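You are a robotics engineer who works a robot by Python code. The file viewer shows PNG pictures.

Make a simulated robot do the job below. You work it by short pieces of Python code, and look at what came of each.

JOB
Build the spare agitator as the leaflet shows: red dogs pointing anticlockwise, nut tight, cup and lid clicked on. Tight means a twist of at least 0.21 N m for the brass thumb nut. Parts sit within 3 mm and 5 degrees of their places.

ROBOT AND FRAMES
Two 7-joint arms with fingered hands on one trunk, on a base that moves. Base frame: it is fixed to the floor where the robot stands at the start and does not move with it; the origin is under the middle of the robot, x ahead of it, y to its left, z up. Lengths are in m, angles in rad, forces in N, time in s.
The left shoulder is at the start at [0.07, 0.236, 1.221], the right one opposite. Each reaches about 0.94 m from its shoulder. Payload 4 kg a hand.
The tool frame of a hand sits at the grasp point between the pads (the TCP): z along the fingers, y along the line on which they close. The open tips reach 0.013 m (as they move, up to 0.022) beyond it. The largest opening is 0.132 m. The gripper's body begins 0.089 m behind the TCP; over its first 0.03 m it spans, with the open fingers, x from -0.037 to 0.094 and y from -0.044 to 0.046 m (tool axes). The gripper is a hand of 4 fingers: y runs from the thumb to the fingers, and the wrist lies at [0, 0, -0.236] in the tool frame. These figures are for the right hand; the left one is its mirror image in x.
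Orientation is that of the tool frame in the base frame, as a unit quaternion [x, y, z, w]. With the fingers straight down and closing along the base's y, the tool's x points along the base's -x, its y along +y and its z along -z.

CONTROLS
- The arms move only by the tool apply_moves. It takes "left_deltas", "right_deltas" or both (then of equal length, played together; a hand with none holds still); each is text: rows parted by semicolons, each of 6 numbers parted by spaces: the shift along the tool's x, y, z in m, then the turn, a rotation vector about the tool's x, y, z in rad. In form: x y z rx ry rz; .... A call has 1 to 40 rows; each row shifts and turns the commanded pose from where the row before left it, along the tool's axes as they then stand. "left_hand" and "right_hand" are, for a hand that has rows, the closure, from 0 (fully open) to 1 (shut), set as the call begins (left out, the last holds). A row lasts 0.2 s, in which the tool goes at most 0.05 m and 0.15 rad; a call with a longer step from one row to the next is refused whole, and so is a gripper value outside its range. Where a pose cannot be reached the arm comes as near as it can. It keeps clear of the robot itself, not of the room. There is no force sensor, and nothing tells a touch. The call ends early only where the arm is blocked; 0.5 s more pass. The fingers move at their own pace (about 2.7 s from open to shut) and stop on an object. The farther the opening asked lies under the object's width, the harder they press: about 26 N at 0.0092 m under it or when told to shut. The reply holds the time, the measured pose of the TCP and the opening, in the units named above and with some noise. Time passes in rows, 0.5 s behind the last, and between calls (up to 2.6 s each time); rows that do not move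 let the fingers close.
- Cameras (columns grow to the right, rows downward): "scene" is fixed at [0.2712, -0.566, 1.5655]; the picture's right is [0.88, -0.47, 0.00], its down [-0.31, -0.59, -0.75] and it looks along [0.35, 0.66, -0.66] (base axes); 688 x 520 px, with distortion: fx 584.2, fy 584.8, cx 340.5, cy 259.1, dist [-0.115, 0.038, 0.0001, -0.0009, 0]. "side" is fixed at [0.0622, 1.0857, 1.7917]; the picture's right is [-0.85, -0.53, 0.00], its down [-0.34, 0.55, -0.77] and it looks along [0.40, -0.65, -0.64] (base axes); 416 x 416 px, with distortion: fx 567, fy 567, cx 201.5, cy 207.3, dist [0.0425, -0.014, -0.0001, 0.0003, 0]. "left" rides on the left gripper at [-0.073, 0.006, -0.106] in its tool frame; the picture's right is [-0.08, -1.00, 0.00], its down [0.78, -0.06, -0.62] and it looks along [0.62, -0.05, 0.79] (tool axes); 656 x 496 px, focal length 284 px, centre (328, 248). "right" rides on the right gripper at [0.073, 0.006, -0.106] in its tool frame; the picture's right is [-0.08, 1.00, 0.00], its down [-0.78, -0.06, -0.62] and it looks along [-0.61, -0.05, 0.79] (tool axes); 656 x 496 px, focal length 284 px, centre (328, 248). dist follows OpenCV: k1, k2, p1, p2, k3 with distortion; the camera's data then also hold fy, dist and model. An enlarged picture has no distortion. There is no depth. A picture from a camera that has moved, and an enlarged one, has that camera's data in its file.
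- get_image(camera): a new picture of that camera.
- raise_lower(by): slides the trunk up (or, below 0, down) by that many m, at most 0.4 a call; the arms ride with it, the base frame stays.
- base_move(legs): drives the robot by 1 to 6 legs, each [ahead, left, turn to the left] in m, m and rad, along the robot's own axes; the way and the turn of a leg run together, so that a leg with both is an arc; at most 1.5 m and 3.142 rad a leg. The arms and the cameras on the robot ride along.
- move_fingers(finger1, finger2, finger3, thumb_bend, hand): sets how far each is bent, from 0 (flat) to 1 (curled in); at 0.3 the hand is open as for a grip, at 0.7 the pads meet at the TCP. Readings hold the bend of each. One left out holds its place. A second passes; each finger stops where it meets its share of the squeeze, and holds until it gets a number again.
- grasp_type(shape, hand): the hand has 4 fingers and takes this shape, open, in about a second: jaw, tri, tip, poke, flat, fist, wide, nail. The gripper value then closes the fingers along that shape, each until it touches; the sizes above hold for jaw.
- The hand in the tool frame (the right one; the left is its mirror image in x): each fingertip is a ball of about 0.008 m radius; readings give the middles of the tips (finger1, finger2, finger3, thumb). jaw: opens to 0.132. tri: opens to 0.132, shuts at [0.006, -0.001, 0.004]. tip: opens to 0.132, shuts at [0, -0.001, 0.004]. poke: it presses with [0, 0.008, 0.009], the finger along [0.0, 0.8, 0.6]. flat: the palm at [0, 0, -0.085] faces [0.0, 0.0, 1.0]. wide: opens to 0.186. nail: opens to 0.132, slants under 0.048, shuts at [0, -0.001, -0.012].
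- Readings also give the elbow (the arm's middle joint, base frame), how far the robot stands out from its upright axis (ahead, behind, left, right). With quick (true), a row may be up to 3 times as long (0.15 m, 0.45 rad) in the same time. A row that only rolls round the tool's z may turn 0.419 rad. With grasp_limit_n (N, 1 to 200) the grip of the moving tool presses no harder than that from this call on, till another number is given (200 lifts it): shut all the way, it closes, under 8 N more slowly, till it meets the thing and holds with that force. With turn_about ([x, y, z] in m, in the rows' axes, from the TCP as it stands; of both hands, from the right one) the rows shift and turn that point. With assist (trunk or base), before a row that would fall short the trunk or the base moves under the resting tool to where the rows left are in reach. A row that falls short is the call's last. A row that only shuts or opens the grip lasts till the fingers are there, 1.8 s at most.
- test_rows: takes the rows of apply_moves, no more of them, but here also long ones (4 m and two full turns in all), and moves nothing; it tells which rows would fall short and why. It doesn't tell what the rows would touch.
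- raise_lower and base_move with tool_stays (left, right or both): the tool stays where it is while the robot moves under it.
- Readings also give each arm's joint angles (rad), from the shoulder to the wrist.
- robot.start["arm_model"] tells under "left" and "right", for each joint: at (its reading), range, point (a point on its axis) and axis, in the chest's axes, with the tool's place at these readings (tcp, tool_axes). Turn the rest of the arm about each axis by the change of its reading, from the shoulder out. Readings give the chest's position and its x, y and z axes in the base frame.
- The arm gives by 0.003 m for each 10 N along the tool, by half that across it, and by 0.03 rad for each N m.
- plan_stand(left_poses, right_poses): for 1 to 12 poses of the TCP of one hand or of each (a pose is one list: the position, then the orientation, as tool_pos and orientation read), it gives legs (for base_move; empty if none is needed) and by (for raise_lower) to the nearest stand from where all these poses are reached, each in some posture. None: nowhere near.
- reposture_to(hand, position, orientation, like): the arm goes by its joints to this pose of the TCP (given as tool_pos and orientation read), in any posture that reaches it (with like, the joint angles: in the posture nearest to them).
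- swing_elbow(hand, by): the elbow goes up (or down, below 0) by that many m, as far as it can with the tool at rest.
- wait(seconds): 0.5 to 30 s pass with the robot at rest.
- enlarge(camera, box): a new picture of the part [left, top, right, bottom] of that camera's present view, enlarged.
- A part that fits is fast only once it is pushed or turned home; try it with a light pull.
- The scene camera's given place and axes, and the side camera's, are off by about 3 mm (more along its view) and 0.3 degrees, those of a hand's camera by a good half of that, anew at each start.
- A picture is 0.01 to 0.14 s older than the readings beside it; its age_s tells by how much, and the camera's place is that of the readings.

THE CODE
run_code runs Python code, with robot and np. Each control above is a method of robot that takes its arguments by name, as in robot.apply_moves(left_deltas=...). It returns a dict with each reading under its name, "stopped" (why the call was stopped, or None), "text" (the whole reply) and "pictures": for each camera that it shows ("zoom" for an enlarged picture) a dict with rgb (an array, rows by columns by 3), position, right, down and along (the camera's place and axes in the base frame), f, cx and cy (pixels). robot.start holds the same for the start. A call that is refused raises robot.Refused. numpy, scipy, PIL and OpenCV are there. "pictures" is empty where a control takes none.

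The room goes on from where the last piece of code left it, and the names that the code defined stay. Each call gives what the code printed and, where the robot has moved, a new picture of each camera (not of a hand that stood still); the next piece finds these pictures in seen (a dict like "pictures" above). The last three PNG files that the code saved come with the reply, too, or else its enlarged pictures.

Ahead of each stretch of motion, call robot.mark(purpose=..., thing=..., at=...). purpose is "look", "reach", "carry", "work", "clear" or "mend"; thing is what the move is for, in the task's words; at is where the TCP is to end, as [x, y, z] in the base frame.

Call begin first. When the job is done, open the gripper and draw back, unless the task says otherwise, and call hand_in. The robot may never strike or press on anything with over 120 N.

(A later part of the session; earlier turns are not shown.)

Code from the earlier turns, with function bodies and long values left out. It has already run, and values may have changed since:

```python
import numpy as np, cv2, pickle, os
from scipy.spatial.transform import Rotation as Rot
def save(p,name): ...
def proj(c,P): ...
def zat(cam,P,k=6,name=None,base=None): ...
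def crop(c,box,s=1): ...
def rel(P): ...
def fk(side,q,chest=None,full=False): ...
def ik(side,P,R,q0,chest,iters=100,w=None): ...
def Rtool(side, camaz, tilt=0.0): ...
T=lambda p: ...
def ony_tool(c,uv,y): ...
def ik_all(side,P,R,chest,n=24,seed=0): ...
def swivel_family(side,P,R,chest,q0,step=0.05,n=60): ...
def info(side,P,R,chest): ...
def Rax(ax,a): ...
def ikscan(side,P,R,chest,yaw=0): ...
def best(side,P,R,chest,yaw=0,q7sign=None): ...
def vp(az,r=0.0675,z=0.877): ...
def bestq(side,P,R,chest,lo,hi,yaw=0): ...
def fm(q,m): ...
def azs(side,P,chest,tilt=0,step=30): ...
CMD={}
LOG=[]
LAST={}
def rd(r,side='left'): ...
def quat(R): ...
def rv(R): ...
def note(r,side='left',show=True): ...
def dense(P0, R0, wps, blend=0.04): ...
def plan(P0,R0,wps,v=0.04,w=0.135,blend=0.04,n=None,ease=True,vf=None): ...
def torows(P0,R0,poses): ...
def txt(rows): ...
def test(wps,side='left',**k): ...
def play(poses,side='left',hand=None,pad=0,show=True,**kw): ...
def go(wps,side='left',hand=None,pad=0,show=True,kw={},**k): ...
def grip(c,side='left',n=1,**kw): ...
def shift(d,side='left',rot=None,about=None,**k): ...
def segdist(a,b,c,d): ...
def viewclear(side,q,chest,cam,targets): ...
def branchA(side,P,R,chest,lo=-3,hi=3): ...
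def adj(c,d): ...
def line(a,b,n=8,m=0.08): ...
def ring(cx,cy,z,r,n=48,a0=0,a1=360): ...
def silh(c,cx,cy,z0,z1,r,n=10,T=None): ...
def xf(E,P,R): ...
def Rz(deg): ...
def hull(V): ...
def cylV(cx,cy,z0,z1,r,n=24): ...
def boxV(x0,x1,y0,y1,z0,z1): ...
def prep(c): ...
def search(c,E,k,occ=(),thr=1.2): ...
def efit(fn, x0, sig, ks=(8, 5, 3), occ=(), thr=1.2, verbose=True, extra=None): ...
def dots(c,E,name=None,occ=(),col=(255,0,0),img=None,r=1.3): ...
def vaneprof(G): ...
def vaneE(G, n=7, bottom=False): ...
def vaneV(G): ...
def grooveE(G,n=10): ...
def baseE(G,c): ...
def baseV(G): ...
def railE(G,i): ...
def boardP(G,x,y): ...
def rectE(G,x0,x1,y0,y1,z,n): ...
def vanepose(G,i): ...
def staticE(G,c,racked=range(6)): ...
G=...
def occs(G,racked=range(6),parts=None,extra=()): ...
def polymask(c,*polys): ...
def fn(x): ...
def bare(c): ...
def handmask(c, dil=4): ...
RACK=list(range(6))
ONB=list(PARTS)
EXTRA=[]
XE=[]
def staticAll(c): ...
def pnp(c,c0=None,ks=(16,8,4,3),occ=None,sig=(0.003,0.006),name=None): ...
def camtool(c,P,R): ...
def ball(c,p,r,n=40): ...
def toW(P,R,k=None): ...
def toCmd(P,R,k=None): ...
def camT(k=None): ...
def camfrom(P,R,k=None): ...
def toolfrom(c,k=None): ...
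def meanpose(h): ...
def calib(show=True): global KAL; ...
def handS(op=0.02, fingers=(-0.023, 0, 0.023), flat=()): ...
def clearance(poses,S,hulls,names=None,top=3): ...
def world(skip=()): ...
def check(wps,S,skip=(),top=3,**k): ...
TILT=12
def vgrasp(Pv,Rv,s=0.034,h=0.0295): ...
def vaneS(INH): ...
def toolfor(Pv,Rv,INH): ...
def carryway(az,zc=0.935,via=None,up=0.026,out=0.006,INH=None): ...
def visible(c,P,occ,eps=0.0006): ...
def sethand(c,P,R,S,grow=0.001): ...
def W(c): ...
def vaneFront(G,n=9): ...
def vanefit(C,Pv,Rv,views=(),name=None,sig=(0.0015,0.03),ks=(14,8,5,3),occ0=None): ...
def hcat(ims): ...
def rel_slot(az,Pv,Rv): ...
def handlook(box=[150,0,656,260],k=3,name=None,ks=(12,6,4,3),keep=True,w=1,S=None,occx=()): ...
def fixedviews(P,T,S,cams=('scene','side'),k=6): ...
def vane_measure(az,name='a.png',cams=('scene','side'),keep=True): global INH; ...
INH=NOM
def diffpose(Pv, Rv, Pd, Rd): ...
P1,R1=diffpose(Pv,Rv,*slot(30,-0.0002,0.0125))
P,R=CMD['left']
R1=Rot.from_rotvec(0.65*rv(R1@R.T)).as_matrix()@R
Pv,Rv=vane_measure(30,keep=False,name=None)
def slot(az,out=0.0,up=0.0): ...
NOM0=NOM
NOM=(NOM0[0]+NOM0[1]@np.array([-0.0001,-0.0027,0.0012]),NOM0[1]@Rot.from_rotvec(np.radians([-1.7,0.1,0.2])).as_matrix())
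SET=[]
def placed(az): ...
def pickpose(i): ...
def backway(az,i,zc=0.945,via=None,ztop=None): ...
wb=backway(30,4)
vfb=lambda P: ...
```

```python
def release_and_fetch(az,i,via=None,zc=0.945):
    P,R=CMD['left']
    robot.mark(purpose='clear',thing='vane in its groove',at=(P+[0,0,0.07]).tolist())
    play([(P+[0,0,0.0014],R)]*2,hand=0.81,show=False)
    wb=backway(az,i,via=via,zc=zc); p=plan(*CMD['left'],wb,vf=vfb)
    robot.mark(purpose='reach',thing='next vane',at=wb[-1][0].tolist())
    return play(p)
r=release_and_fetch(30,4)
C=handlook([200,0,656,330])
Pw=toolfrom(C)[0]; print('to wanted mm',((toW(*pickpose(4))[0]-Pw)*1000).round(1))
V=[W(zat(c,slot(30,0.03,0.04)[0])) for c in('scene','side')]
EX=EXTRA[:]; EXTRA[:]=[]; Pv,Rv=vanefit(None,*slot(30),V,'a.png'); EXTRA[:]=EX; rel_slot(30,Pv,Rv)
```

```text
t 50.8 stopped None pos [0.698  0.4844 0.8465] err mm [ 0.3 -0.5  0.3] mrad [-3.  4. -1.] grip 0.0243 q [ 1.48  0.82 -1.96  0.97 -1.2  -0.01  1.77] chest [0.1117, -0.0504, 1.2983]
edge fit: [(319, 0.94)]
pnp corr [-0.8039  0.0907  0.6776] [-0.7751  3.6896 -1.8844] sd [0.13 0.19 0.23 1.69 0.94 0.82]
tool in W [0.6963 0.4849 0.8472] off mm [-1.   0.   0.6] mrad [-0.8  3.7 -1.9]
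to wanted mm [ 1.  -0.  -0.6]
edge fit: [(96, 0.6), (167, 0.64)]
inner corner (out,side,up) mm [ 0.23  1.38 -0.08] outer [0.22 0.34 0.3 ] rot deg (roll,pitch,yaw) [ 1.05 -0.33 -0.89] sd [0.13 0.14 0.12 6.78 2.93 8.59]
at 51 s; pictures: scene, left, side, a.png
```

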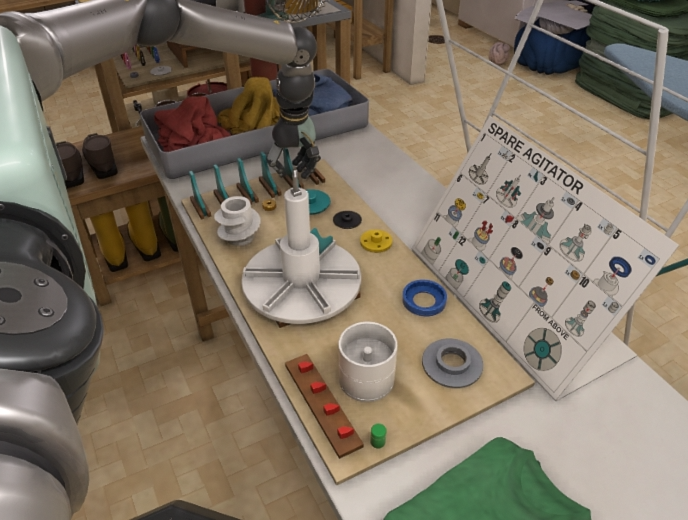

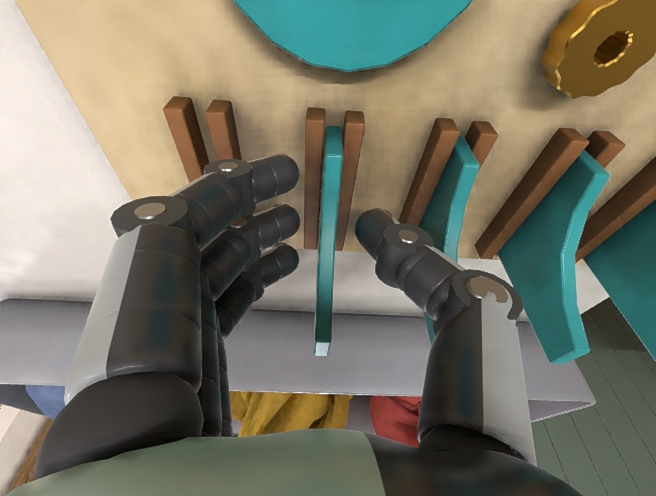

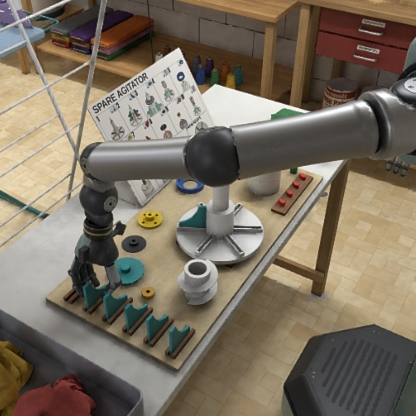

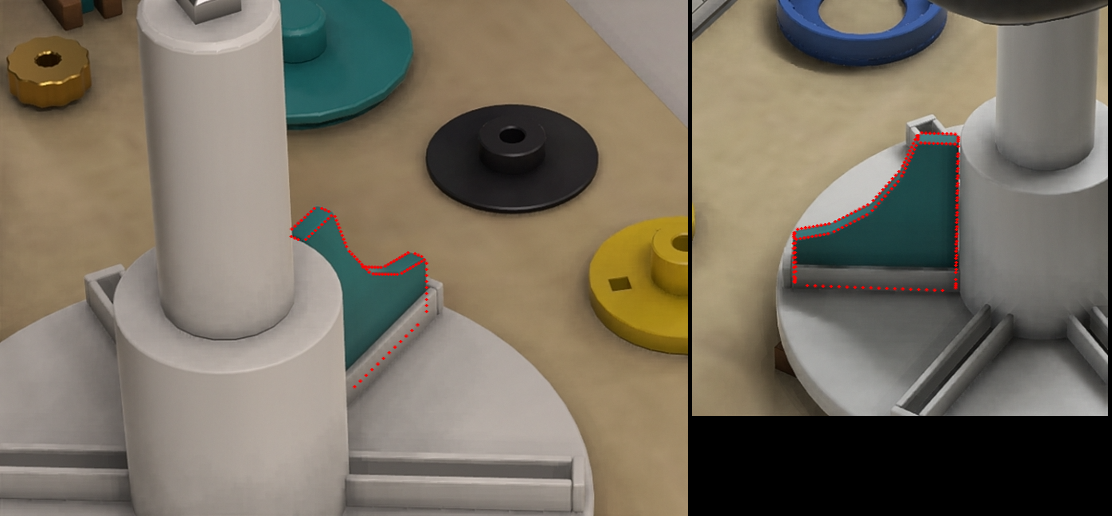

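```python
def wallV(az):
    o=np.array([G['cx'],G['cy'],0]); R=Rz(az+G['ga'])
    return [xf(b_,o,R) for b_ in (boxV(0.033,G['ge2'],G['gi'],G['go'],0.83,G['gz']),boxV(0.033,G['ge2'],-G['go'],-G['gi'],0.83,G['gz']),boxV(G['ge'],G['ge2'],-G['go'],G['go'],0.83,G['gz']))]
def vane_measure(az,name='a.png',cams=('scene','side'),keep=True):
    global INH
    T=toW(*CMD['left']); Pv0,Rv0=T[0]+T[1]@INH[0],T[1]@INH[1]
    vv=[xf(v*[1,1.6,1],Pv0,Rv0) for v in vaneV(G)]
    C=handlook([130,0,560,400],occx=vv,keep=keep); T=toolfrom(C)
    V=fixedviews(Pv0+Rv0@np.array([0.03,0,0.03]),T,handS(0.004),cams)
    oc=occs(G,RACK,ONB,EXTRA)+[hull(v) for v in wallV(az)]
    Pv,Rv=vanefit(C,T[0]+T[1]@INH[0],T[1]@INH[1],V,name,occ0=oc,sig=(0.0012,0.015))
    INH=(T[1].T@(Pv-T[0]),T[1].T@Rv); rel_slot(az,Pv,Rv); print('in hand vs nominal mm',(NOM[1].T@(INH[0]-NOM[0])*1000).round(1),np.degrees(rv(NOM[1].T@INH[1])).round(1))
    return Pv,Rv
def vane_check(az,name='b.png',cams=('scene','side')):
    V=[W(zat(c,slot(az,0.03,0.04)[0])) for c in cams]
    ex=[v for a in SET if a!=az for v in [xf(u,*slot(a)) for u in vaneV(G)]]+wallV(az)
    Pv,Rv=vanefit(None,*slot(az),V,name,occ0=occs(G,RACK,ONB,ex),sig=(0.001,0.02)); rel_slot(az,Pv,Rv)
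def plan_carry(i,az,via=None,zc=0.94):
    if i in RACK: RACK.remove(i)
    wc=carryway(az,zc=zc,via=via,up=0.0185,out=0.003)
    check(wc,np.vstack([handS(0.005),vaneS(NOM)]),skip=('table',f'rail{i}'),top=4); test(wc); return wc
def grip_and_carry(i,az,via=None,zc=0.94,dP=(0,0,0)):
    global INH
    P,R=CMD['left']; play([(P+dP,R)],hand=1.0,pad=3,grasp_limit_n=18); assert 0.001<LAST['left_grip_width']<0.006
    wc=carryway(az,zc=zc,via=via,up=0.0185,out=0.003); INH=NOM
    robot.mark(purpose='carry',thing='vane to its groove',at=toCmd(*toolfor(*slot(az),NOM))[0].tolist())
    return play(plan(*CMD['left'],wc,vf=vfb))
calib(False); via=[(0.625,0.34,0.945)]
wc=plan_carry(4,90,via)
```

```text
clear
   (0.5, 'hub', 'row', 78, [0.027, -0.003, 0.04, 0.004])
   (2.4, 'groove90', 'row', 78, [0.027, -0.003, 0.04, 0.004])
   (9.1, 'vane3', 'row', 0, [0.0, -0.036, -0.03, 0.012])
   (9.7, 'vane3', 'row', 0, [0.0, -0.036, -0.03, 0.012])
29 rows; every row is in reach
left fingertips at the last pose, as now bent (base frame): [[0.549, 0.255, 0.878], [0.55, 0.233, 0.883], [0.55, 0.211, 0.889], [0.593, 0.233, 0.884]]
at 51 s; pictures: scene, side
```

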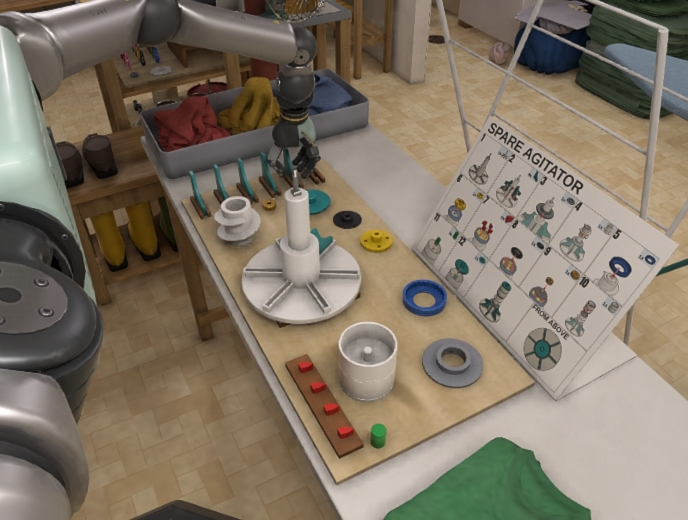

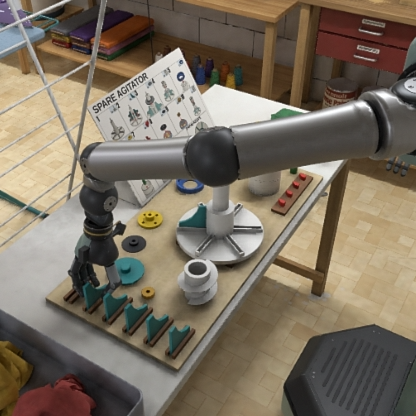

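```python
r=grip_and_carry(4,90,via,dP=np.array([0.0006,0,-0.0005]))
Pv,Rv=vane_measure(90)
```

```text
t 52.7 stopped None pos [0.6985 0.484  0.8454] err mm [ 0.2 -0.9 -0.3] mrad [-3.  4. -1.] grip 0.0028 q [ 1.48  0.82 -1.96  0.96 -1.19 -0.    1.77] chest [0.1118, -0.0504, 1.2983]
t 59.2 stopped None pos [0.5696 0.2341 0.8898] err mm [-0.7 -0.4  1.6] mrad [3. 4. 0.] grip 0.0033 q [ 1.78  1.01 -2.18  1.91 -0.99  0.12 -0.71] chest [0.1106, -0.051, 1.2966]
edge fit: [(197, 0.69)]
pnp corr [ 0.7669 -1.6082  1.2065] [4.0251 1.748  0.5369] sd [0.17 0.12 0.16 0.84 0.68 0.94]
tool in W [0.5699 0.2336 0.8896] off mm [ 0.7 -1.2  0.8] mrad [4.  1.7 0.5]
edge fit: [(142, 0.92), (50, 0.39), (57, 0.27)]
inner corner (out,side,up) mm [ 2.32 -0.78 19.93] outer [ 2.32 -1.35 20.5 ] rot deg (roll,pitch,yaw) [-1.45 -0.48 -0.5 ] sd [0.11 0.1  0.09 5.14 4.09 5.66]
in hand vs nominal mm [ 0.4 -0.2  0.7] [-1.6 -0.3 -0.5]
at 59 s; pictures: scene, left, side, a.png
```

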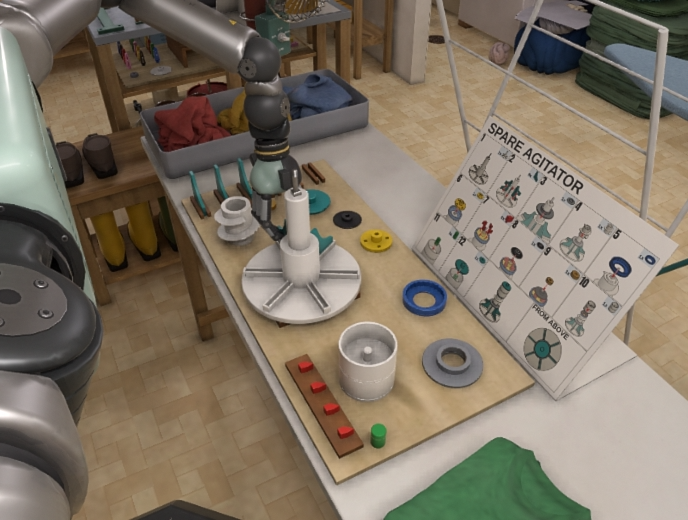

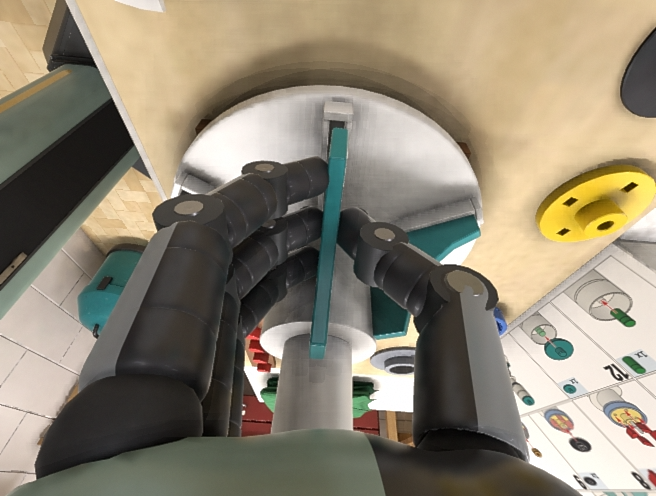

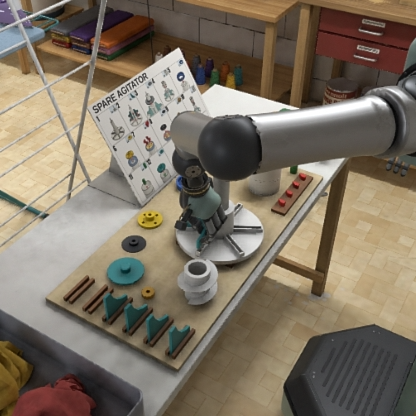

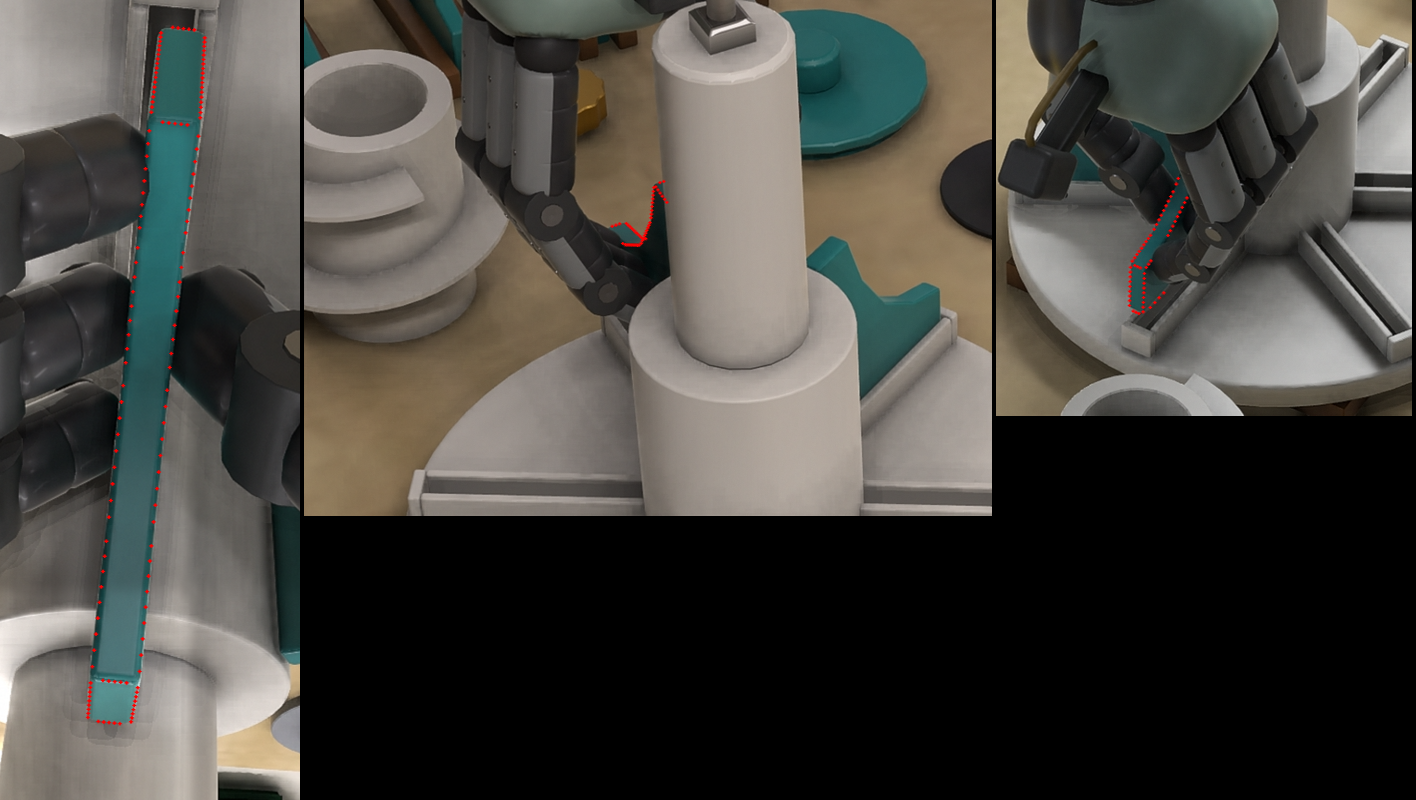

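```python
def insert_vane(az,Pv,Rv,cams=('scene','side')):
    go([diffpose(Pv,Rv,*slot(az,0.0,0.0148))],v=0.005)
    Pv,Rv=vane_measure(az,cams=cams,name='a.png')
    P,R=slot(az); d=R.T@(Pv-P); e=R.T@(Pv+Rv@np.array([G['vl'],0,0])-P)-[G['vl'],0,0]
    if max(abs(d[0]),abs(d[1]),abs(e[1]))>0.0016: print('too far off, not inserted'); return Pv,Rv
    P1,R1=diffpose(Pv,Rv,*slot(az,-0.0002,0.0140)); P,R=CMD['left']; R1=Rot.from_rotvec(0.6*rv(R1@R.T)).as_matrix()@R
    # keep the vane's foot where it was aimed after the partial turn
    Pt=Pv-Rv@INH[1].T@INH[0]; foot=Pv+Rv@np.array([G['vl']/2,0,0]); Ps,Rs=slot(az,-0.0002,0.0140); aim=Ps+Rs@np.array([G['vl']/2,0,0])
    P1=P+(aim-(Pt+(R1@R.T)@(foot-Pt)))
    play([(P1,R1)]+plan(P1,R1,[(P1-[0,0,0.0155],R1)],v=0.004))
    return vane_measure(az,cams=cams,name='b.png',keep=False)
Pv,Rv=insert_vane(90,Pv,Rv)
```

```text
t 60.0 stopped None pos [0.571  0.2305 0.884 ] err mm [ 1.  -1.9  1.2] mrad [ 3. -0. -2.] grip 0.0033 q [ 1.76  0.99 -2.18  1.88 -0.98  0.14 -0.7 ] chest [0.1107, -0.0509, 1.2966]
edge fit: [(185, 0.71)]
pnp corr [ 1.0644 -2.1906  1.379 ] [ 5.1831 -1.1015  0.4959] sd [0.16 0.12 0.15 0.83 0.7  0.98]
tool in W [0.5701 0.2311 0.8843] off mm [ 1.2 -1.7  0.9] mrad [ 5.2 -1.1  0.5]
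edge fit: [(142, 0.86), (44, 0.43), (58, 0.3)]
inner corner (out,side,up) mm [-0.23 -0.93 14.64] outer [-0.23 -0.65 15.2 ] rot deg (roll,pitch,yaw) [-0.37 -0.48  0.24] sd [0.12 0.11 0.1  5.34 4.42 5.77]
in hand vs nominal mm [ 0.6 -0.5  0.6] [-1.8 -0.7 -0.3]
t 61.6 stopped None pos [0.5701 0.232  0.867 ] err mm [ 0.8 -0.6  0.6] mrad [ 3. -1.  2.] grip 0.0037 q [ 1.72  0.98 -2.18  1.86 -0.95  0.14 -0.72] chest [0.1101, -0.0513, 1.2967]
edge fit: [(84, 0.9)]
pnp corr [ 1.4462 -1.7546 -1.5783] [-2.98   -0.915  -0.1892] sd [0.2  0.15 0.21 1.19 1.23 1.21]
tool in W [0.5698 0.231  0.8657] off mm [ 1.5 -2.  -1.3] mrad [-3.  -0.9 -0.2]
edge fit: [(122, 0.86), (51, 1.16), (42, 0.48)]
inner corner (out,side,up) mm [ 3.02  0.03 -3.06] outer [ 2.99 -0.13 -0.95] rot deg (roll,pitch,yaw) [ 0.05 -1.82 -0.14] sd [0.18 0.12 0.14 6.34 5.31 6.44]
in hand vs nominal mm [ 4.4 -0.1  1.1] [-1.6 -2.8 -0.4]
at 62 s; pictures: scene, left, side, a.png, b.png
```

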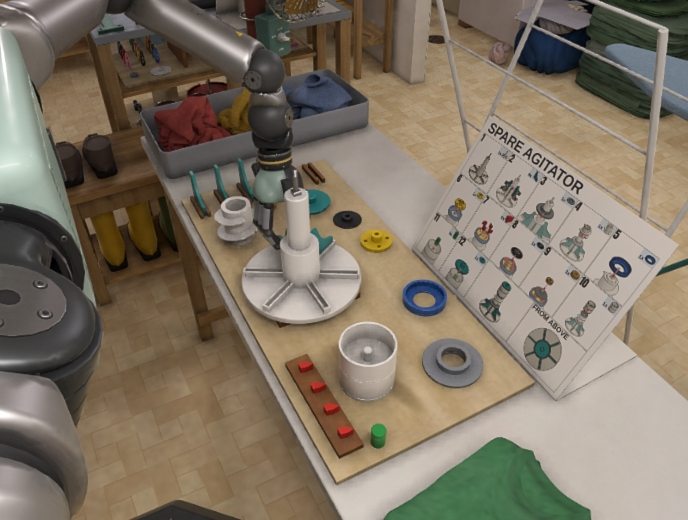

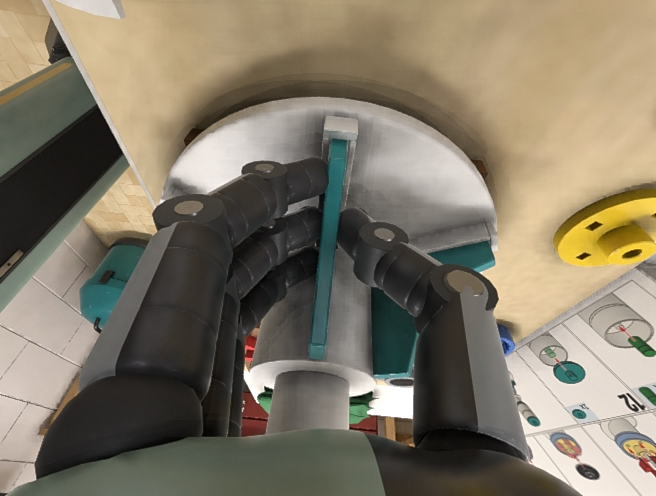

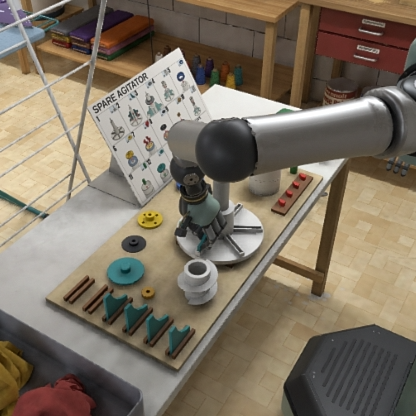

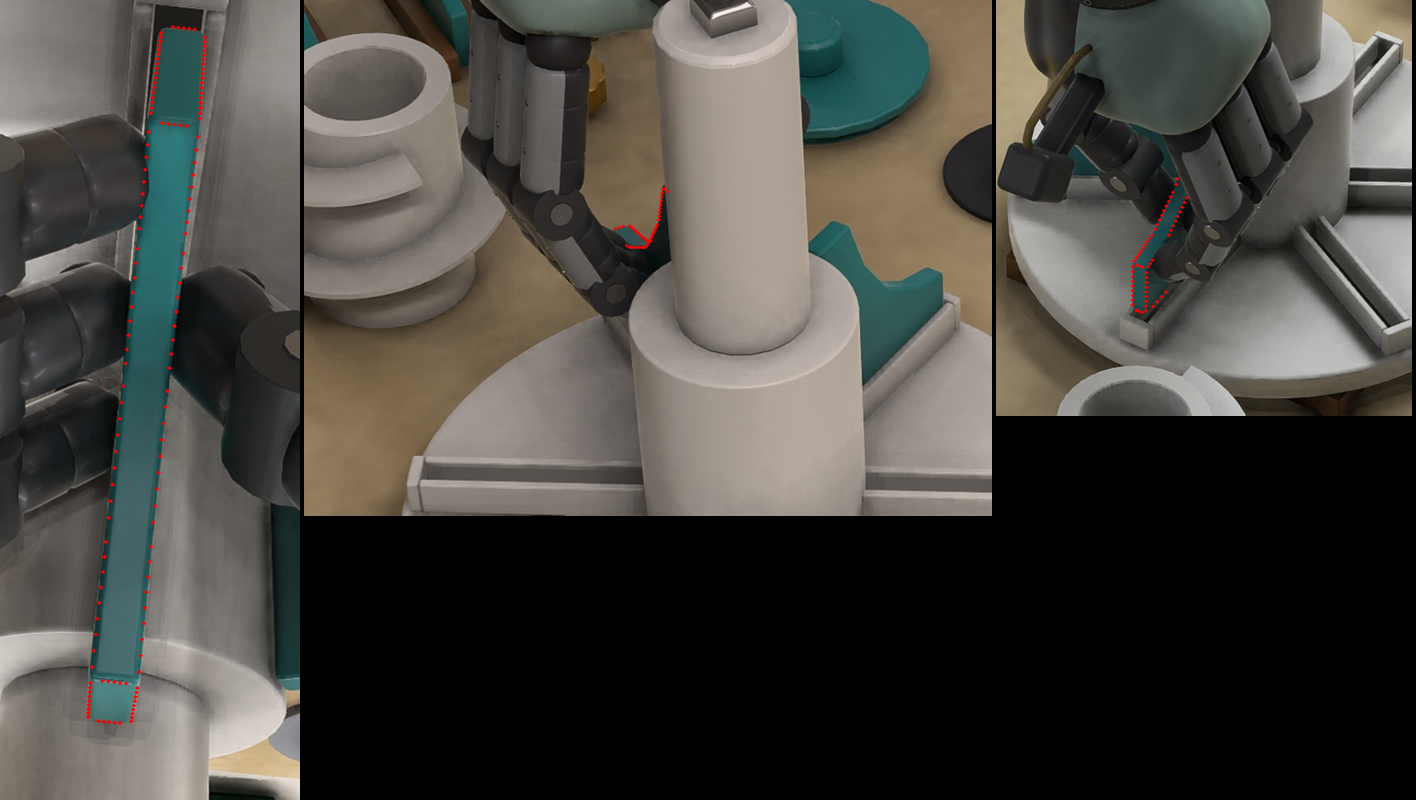

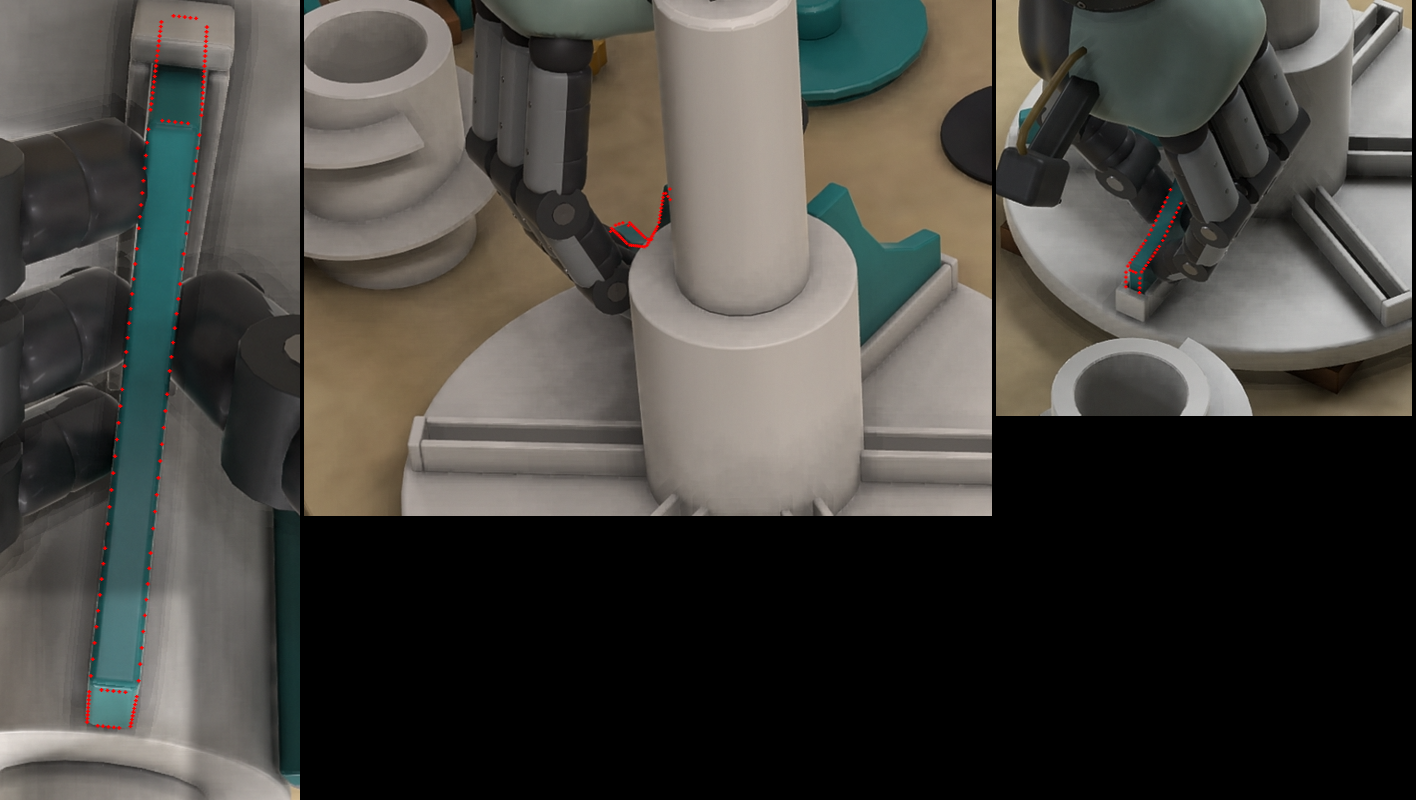

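```python
placed(90)
P,R=CMD['left']
robot.mark(purpose='clear',thing='vane in its groove',at=(P+[0,0,0.15]).tolist())
play([(P+[0,0.001,0.0014],R)]*2,hand=0.81,show=False)
z0=np.mean([l['r']['chest position'][2] for l in LOG[-8:]])
r=robot.raise_lower(by=0.15); P,R=CMD['left']; CMD['left']=(P+[0,0,0.15],R); note(r)
vane_check(90)
Pg,Rg=pickpose(3)
wb=[(np.array([0.60,0.33,1.0]),Rtool('left',160,TILT),0.08),(Pg+[0,-0.008,0.09],Rg,0.03),(Pg,Rg)]
p=check(wb,handS(0.024),top=4,vf=vfb); r=test(wb)
```

```text
t 65.2 stopped None pos [0.5704 0.2321 1.0176] err mm [ 1.1 -1.5 -0.2] mrad [ 1. -0. -1.] grip 0.0253 q [ 1.71  0.98 -2.18  1.85 -0.95  0.13 -0.73] chest [0.1137, -0.051, 1.4501]
edge fit: [(61, 0.55), (125, 0.38)]
inner corner (out,side,up) mm [ 0.77 -0.11  0.09] outer [ 0.77 -0.14  0.32] rot deg (roll,pitch,yaw) [ 0.07 -0.2  -0.02] sd [0.21 0.13 0.2  6.22 5.6  5.69]
clear
   (3.0, 'rail3', 'row', 72, [-0.023, 0.019, 0.005, 0.008])
   (5.5, 'vane2', 'row', 72, [0.0, -0.041, -0.03, 0.012])
   (6.1, 'vane2', 'row', 72, [0.0, -0.036, -0.023, 0.012])
   (6.1, 'vane2', 'row', 72, [0.0, -0.036, -0.023, 0.012])
27 rows; every row is in reach
left fingertips at the last pose, as now bent (base frame): [[0.664, 0.463, 0.837], [0.663, 0.485, 0.841], [0.663, 0.508, 0.846], [0.621, 0.485, 0.843]]
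at 65 s; pictures: scene, right, left, side, b.png
```

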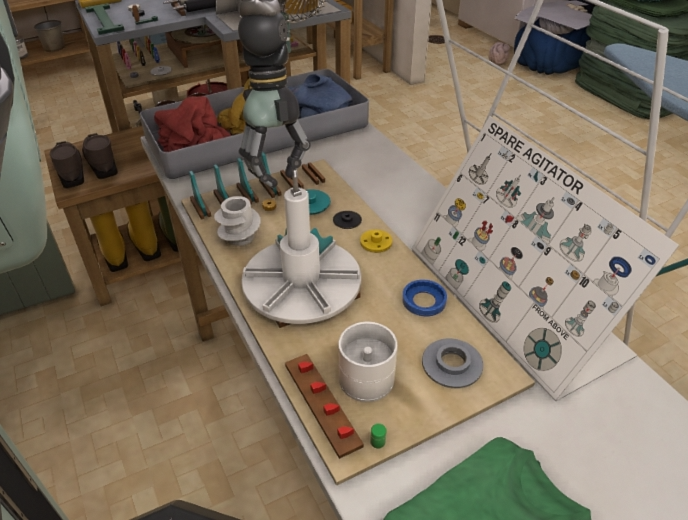

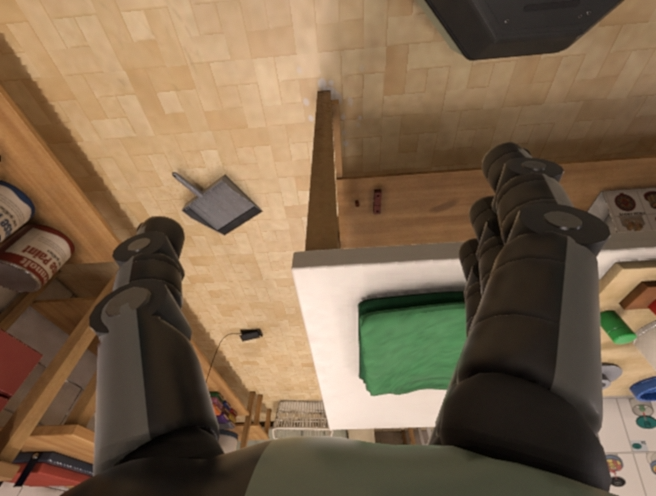

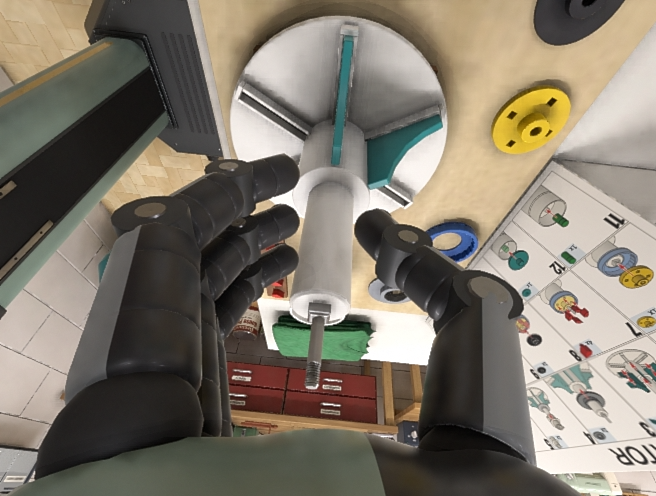

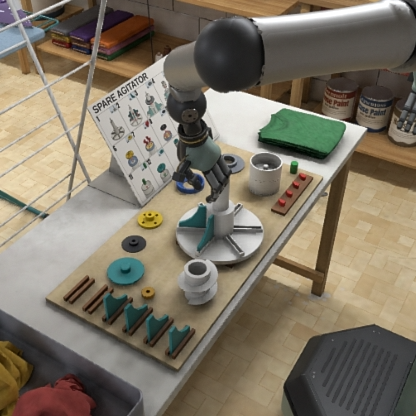

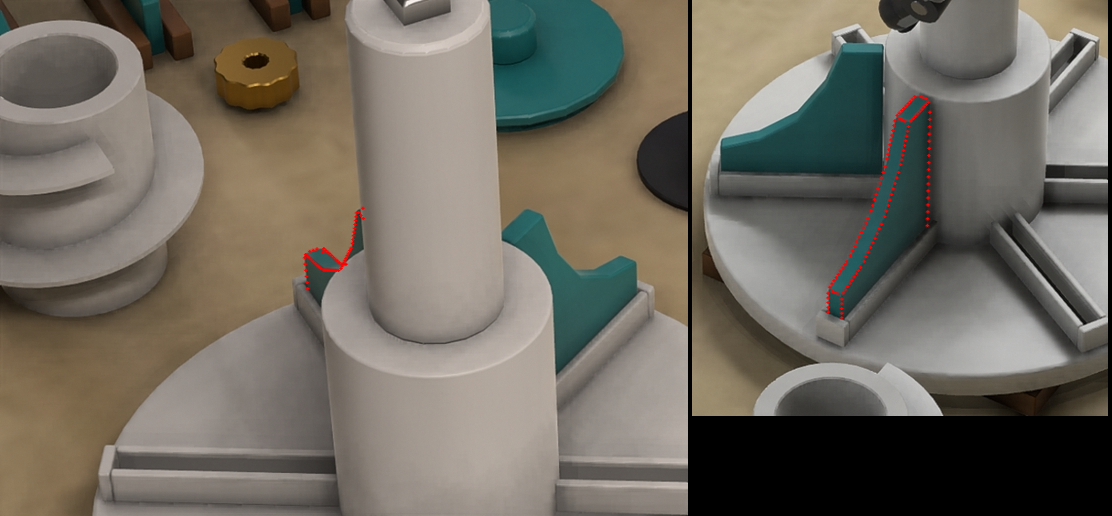

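```python
C=handlook([200,0,600,400]); calib()
Pg,Rg=pickpose(3)
wb=[(np.array([0.60,0.33,1.0]),Rtool('left',160,TILT),0.08),(Pg+[0,-0.008,0.09],Rg,0.03),(Pg,Rg)]
robot.mark(purpose='reach',thing='third vane',at=Pg.tolist())
r=go(wb,vf=vfb)
def at_pick(i):
    C=handlook([200,0,656,330]); Pw=toolfrom(C)[0]; d=toW(*pickpose(i))[0]-Pw; print('to wanted mm',(d*1000).round(1)); return d*[1,0,1]
dP=at_pick(3)
via=[(0.685,0.34,0.95),(0.70,0.20,0.955)]
wc=plan_carry(3,330,via)
```

```text
edge fit: [(491, 0.61)]
pnp corr [ 1.3007 -2.3014 -0.4531] [ 2.7232 -0.6446  2.7666] sd [0.16 0.22 0.22 0.84 0.47 0.73]
tool in W [0.5699 0.232  1.0177] off mm [ 1.6 -2.1 -0.7] mrad [ 2.7 -0.6  2.8]
KAL world [-0.6 -0.   0.5  0.5  0.3 -1.4] eye [ 1.2 -1.6  0.2  0.3 -1.7  1.1]
   res mm [-0.7 -0.6  0.2] mrad [-0.2 -1.2 -1. ]
   res mm [-0.3 -0.   0.1] mrad [ 0.6 -1.7 -1.4]
   res mm [-0.6  0.7  0.5] mrad [0.9 2.3 0.7]
   res mm [-0.1  0.9  0.4] mrad [-1.5 -0.3 -2. ]
   res mm [-0.7 -0.1  0.1] mrad [ 0.3  1.  -1.6]
   res mm [ 0.4 -0.1  0.2] mrad [0.5 0.4 0.3]
   res mm [ 0.  -0.3  0.3] mrad [ 1.5 -0.5  0.5]
   res mm [ 0.3 -0.4 -0.5] mrad [ 0.4 -0.4  2.1]
t 71.4 stopped None pos [0.6431 0.4844 0.8461] err mm [ 0.4 -0.7  0.1] mrad [-1. -1.  2.] grip 0.0253 q [ 1.15  0.78 -1.94  0.87 -0.91 -0.04  1.78] chest [0.1124, -0.0502, 1.4492]
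edge fit: [(319, 1.07)]
pnp corr [ 0.0782 -0.6336  0.2861] [ 0.5603 -2.6962  0.228 ] sd [0.13 0.18 0.21 1.56 0.89 0.76]
tool in W [0.6428 0.4844 0.8469] off mm [ 0.3 -0.6  0.3] mrad [ 0.6 -2.7  0.2]
to wanted mm [-0.3  0.6 -0.3]
clear
   (0.5, 'hub', 'row', 120, [0.027, -0.003, 0.04, 0.004])
   (2.4, 'groove330', 'row', 120, [0.027, -0.003, 0.04, 0.004])
   (9.2, 'vane2', 'row', 0, [0.0, -0.036, -0.03, 0.012])
   (9.7, 'vane2', 'row', 0, [0.0, -0.036, -0.03, 0.012])
44 rows; every row is in reach
left fingertips at the last pose, as now bent (base frame): [[0.665, 0.134, 0.879], [0.645, 0.144, 0.884], [0.626, 0.155, 0.889], [0.624, 0.107, 0.885]]
at 71 s; pictures: scene, left, side, 323_zoom.png, 324_zoom.png, 325_zoom.png
```

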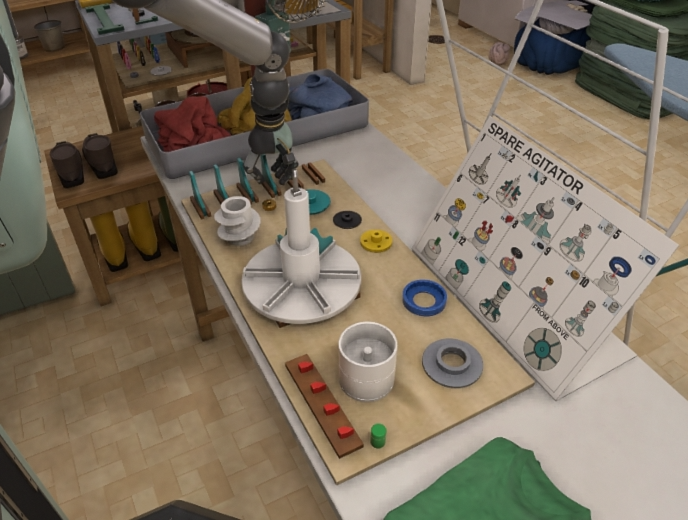

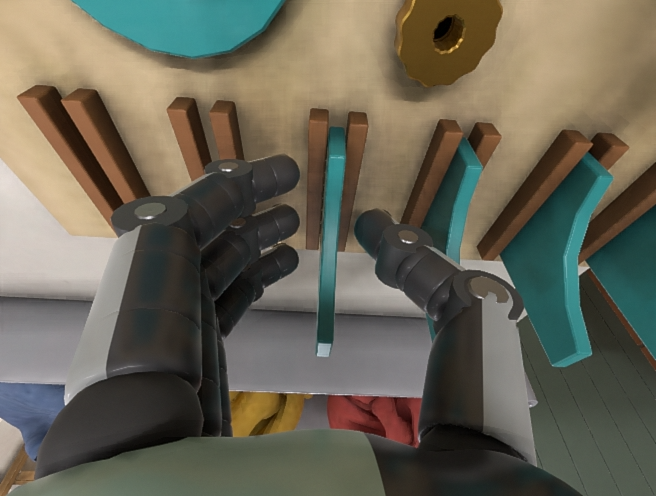

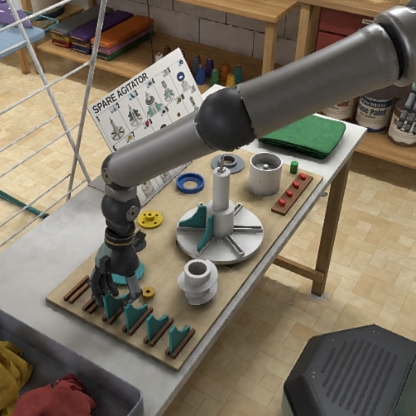

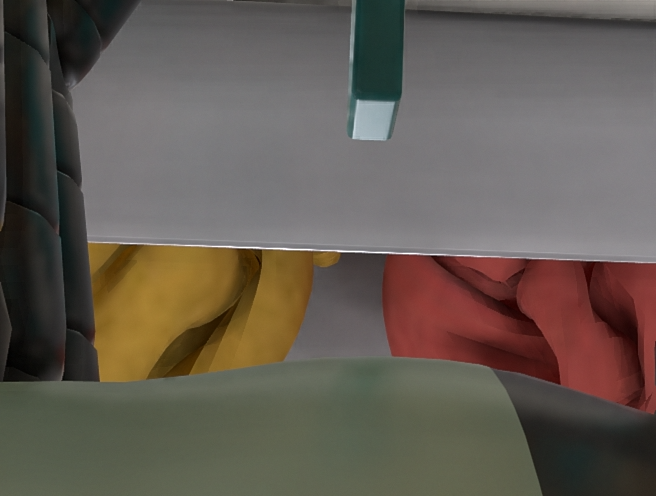

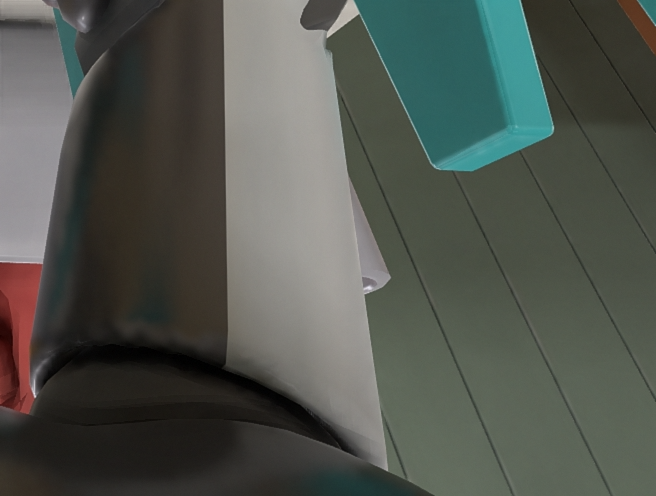

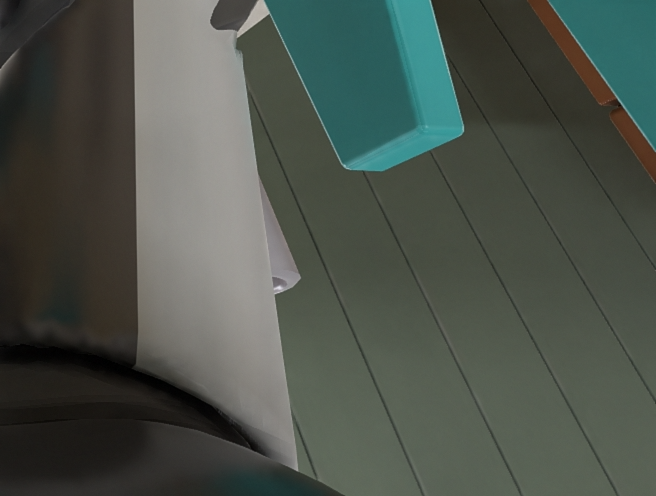

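```python
def vanefit(C,Pv,Rv,views=(),name=None,sig=(0.0015,0.03),ks=(12,7,4,3),occ0=None):
    E=vaneE(G,n=9,bottom=True); EF=vaneFront(G); mid=np.array([0.034,0,0.03]); VV=vaneV(G)
    def pose(x):
        R=Rv@Rot.from_rotvec(x[3:]).as_matrix(); return Pv+Rv@(mid+x[:3])-R@mid,R
    o0=occs(G,RACK,ONB,EXTRA) if occ0 is None else occ0
    S=[sig[0]]*3+[sig[1]]*3; x=np.zeros(6)
    if C is not None:
        C2=dict(C); C2['mask']=None; C2['spheres']=None
        x=efit(lambda x:[(C2,xf(EF,*pose(x)),o0)],x,S,ks,verbose=False)
    oc=[hull(xf(v,*pose(x))) for v in VV]+o0
    if views:
        x=efit(lambda x:([(C2,xf(EF,*pose(x)),o0)] if C is not None else [])+[(c,xf(E,*pose(x)),oc) for c in views],x,S,(6,4,3))
    if name:
        ims=[]
        if C is not None:
            u=proj(C,xf(mid,*pose(x)))[0]; ims.append(dots(crop(C2,[u[0]-120,u[1]-330,u[0]+120,u[1]+420]),xf(EF,*pose(x)),None,o0))
        for c in views: ims.append(dots(c,xf(E,*pose(x)),None,oc,r=1.0))
        save(hcat(ims),name)
    return pose(x)
def grip_and_carry(i,az,via=None,zc=0.94,dP=(0,0,0)):
    global INH
    P,R=CMD['left']; play([(P+dP,R)],hand=1.0,pad=3,grasp_limit_n=18); assert 0.001<LAST['left_grip_width']<0.006
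    wc=carryway(az,zc=zc,via=via,up=0.0185,out=0.003); INH=NOM
    robot.mark(purpose='carry',thing='vane to its groove',at=toCmd(*toolfor(*slot(az),NOM))[0].tolist())
    return play(plan(*CMD['left'],wc,vf=vfb,w=0.148))
r=grip_and_carry(3,330,via,dP=dP)
Pv,Rv=vane_measure(330)
```

```text
t 73.2 stopped None pos [0.6428 0.4845 0.8459] err mm [ 0.4 -0.6  0.2] mrad [ 1. -3.  2.] grip 0.0023 q [ 1.15  0.78 -1.93  0.88 -0.9  -0.05  1.78] chest [0.1129, -0.0501, 1.4492]
t 78.2 stopped None pos [0.6895 0.302  0.9516] err mm [ 0.6 -1.6  0.3] mrad [ 5.  4. -0.] grip 0.0017 q [ 1.56  0.84 -2.2   1.39 -0.74  0.17 -0.35] chest [0.112, -0.0504, 1.4459]
t 82.9 stopped None pos [0.636  0.1266 0.8883] err mm [ 0.8 -0.1 -0.1] mrad [2. 1. 0.] grip 0.0017 q [ 1.45  0.18 -2.34  1.17 -0.99  0.25 -2.6 ] chest [0.1123, -0.0525, 1.4492]
edge fit: [(179, 0.43)]
pnp corr [-0.2536  1.3619  0.9545] [-0.1404 -2.7937  1.8398] sd [0.2  0.24 0.26 1.02 1.5  1.15]
tool in W [0.6344 0.1278 0.8895] off mm [-0.1  1.2  0.7] mrad [-0.1 -2.8  1.8]
edge fit: [(137, 1.15), (121, 0.79), (70, 0.54)]
inner corner (out,side,up) mm [ 3.25  1.17 19.31] outer [ 3.22 -0.73 19.75] rot deg (roll,pitch,yaw) [-0.85 -0.36 -1.63] sd [0.08 0.09 0.1  4.14 2.62 4.55]
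in hand vs nominal mm [0.8 0.2 0.2] [-0.9 -0.2 -1.7]
at 83 s; pictures: scene, left, side, a.png
```

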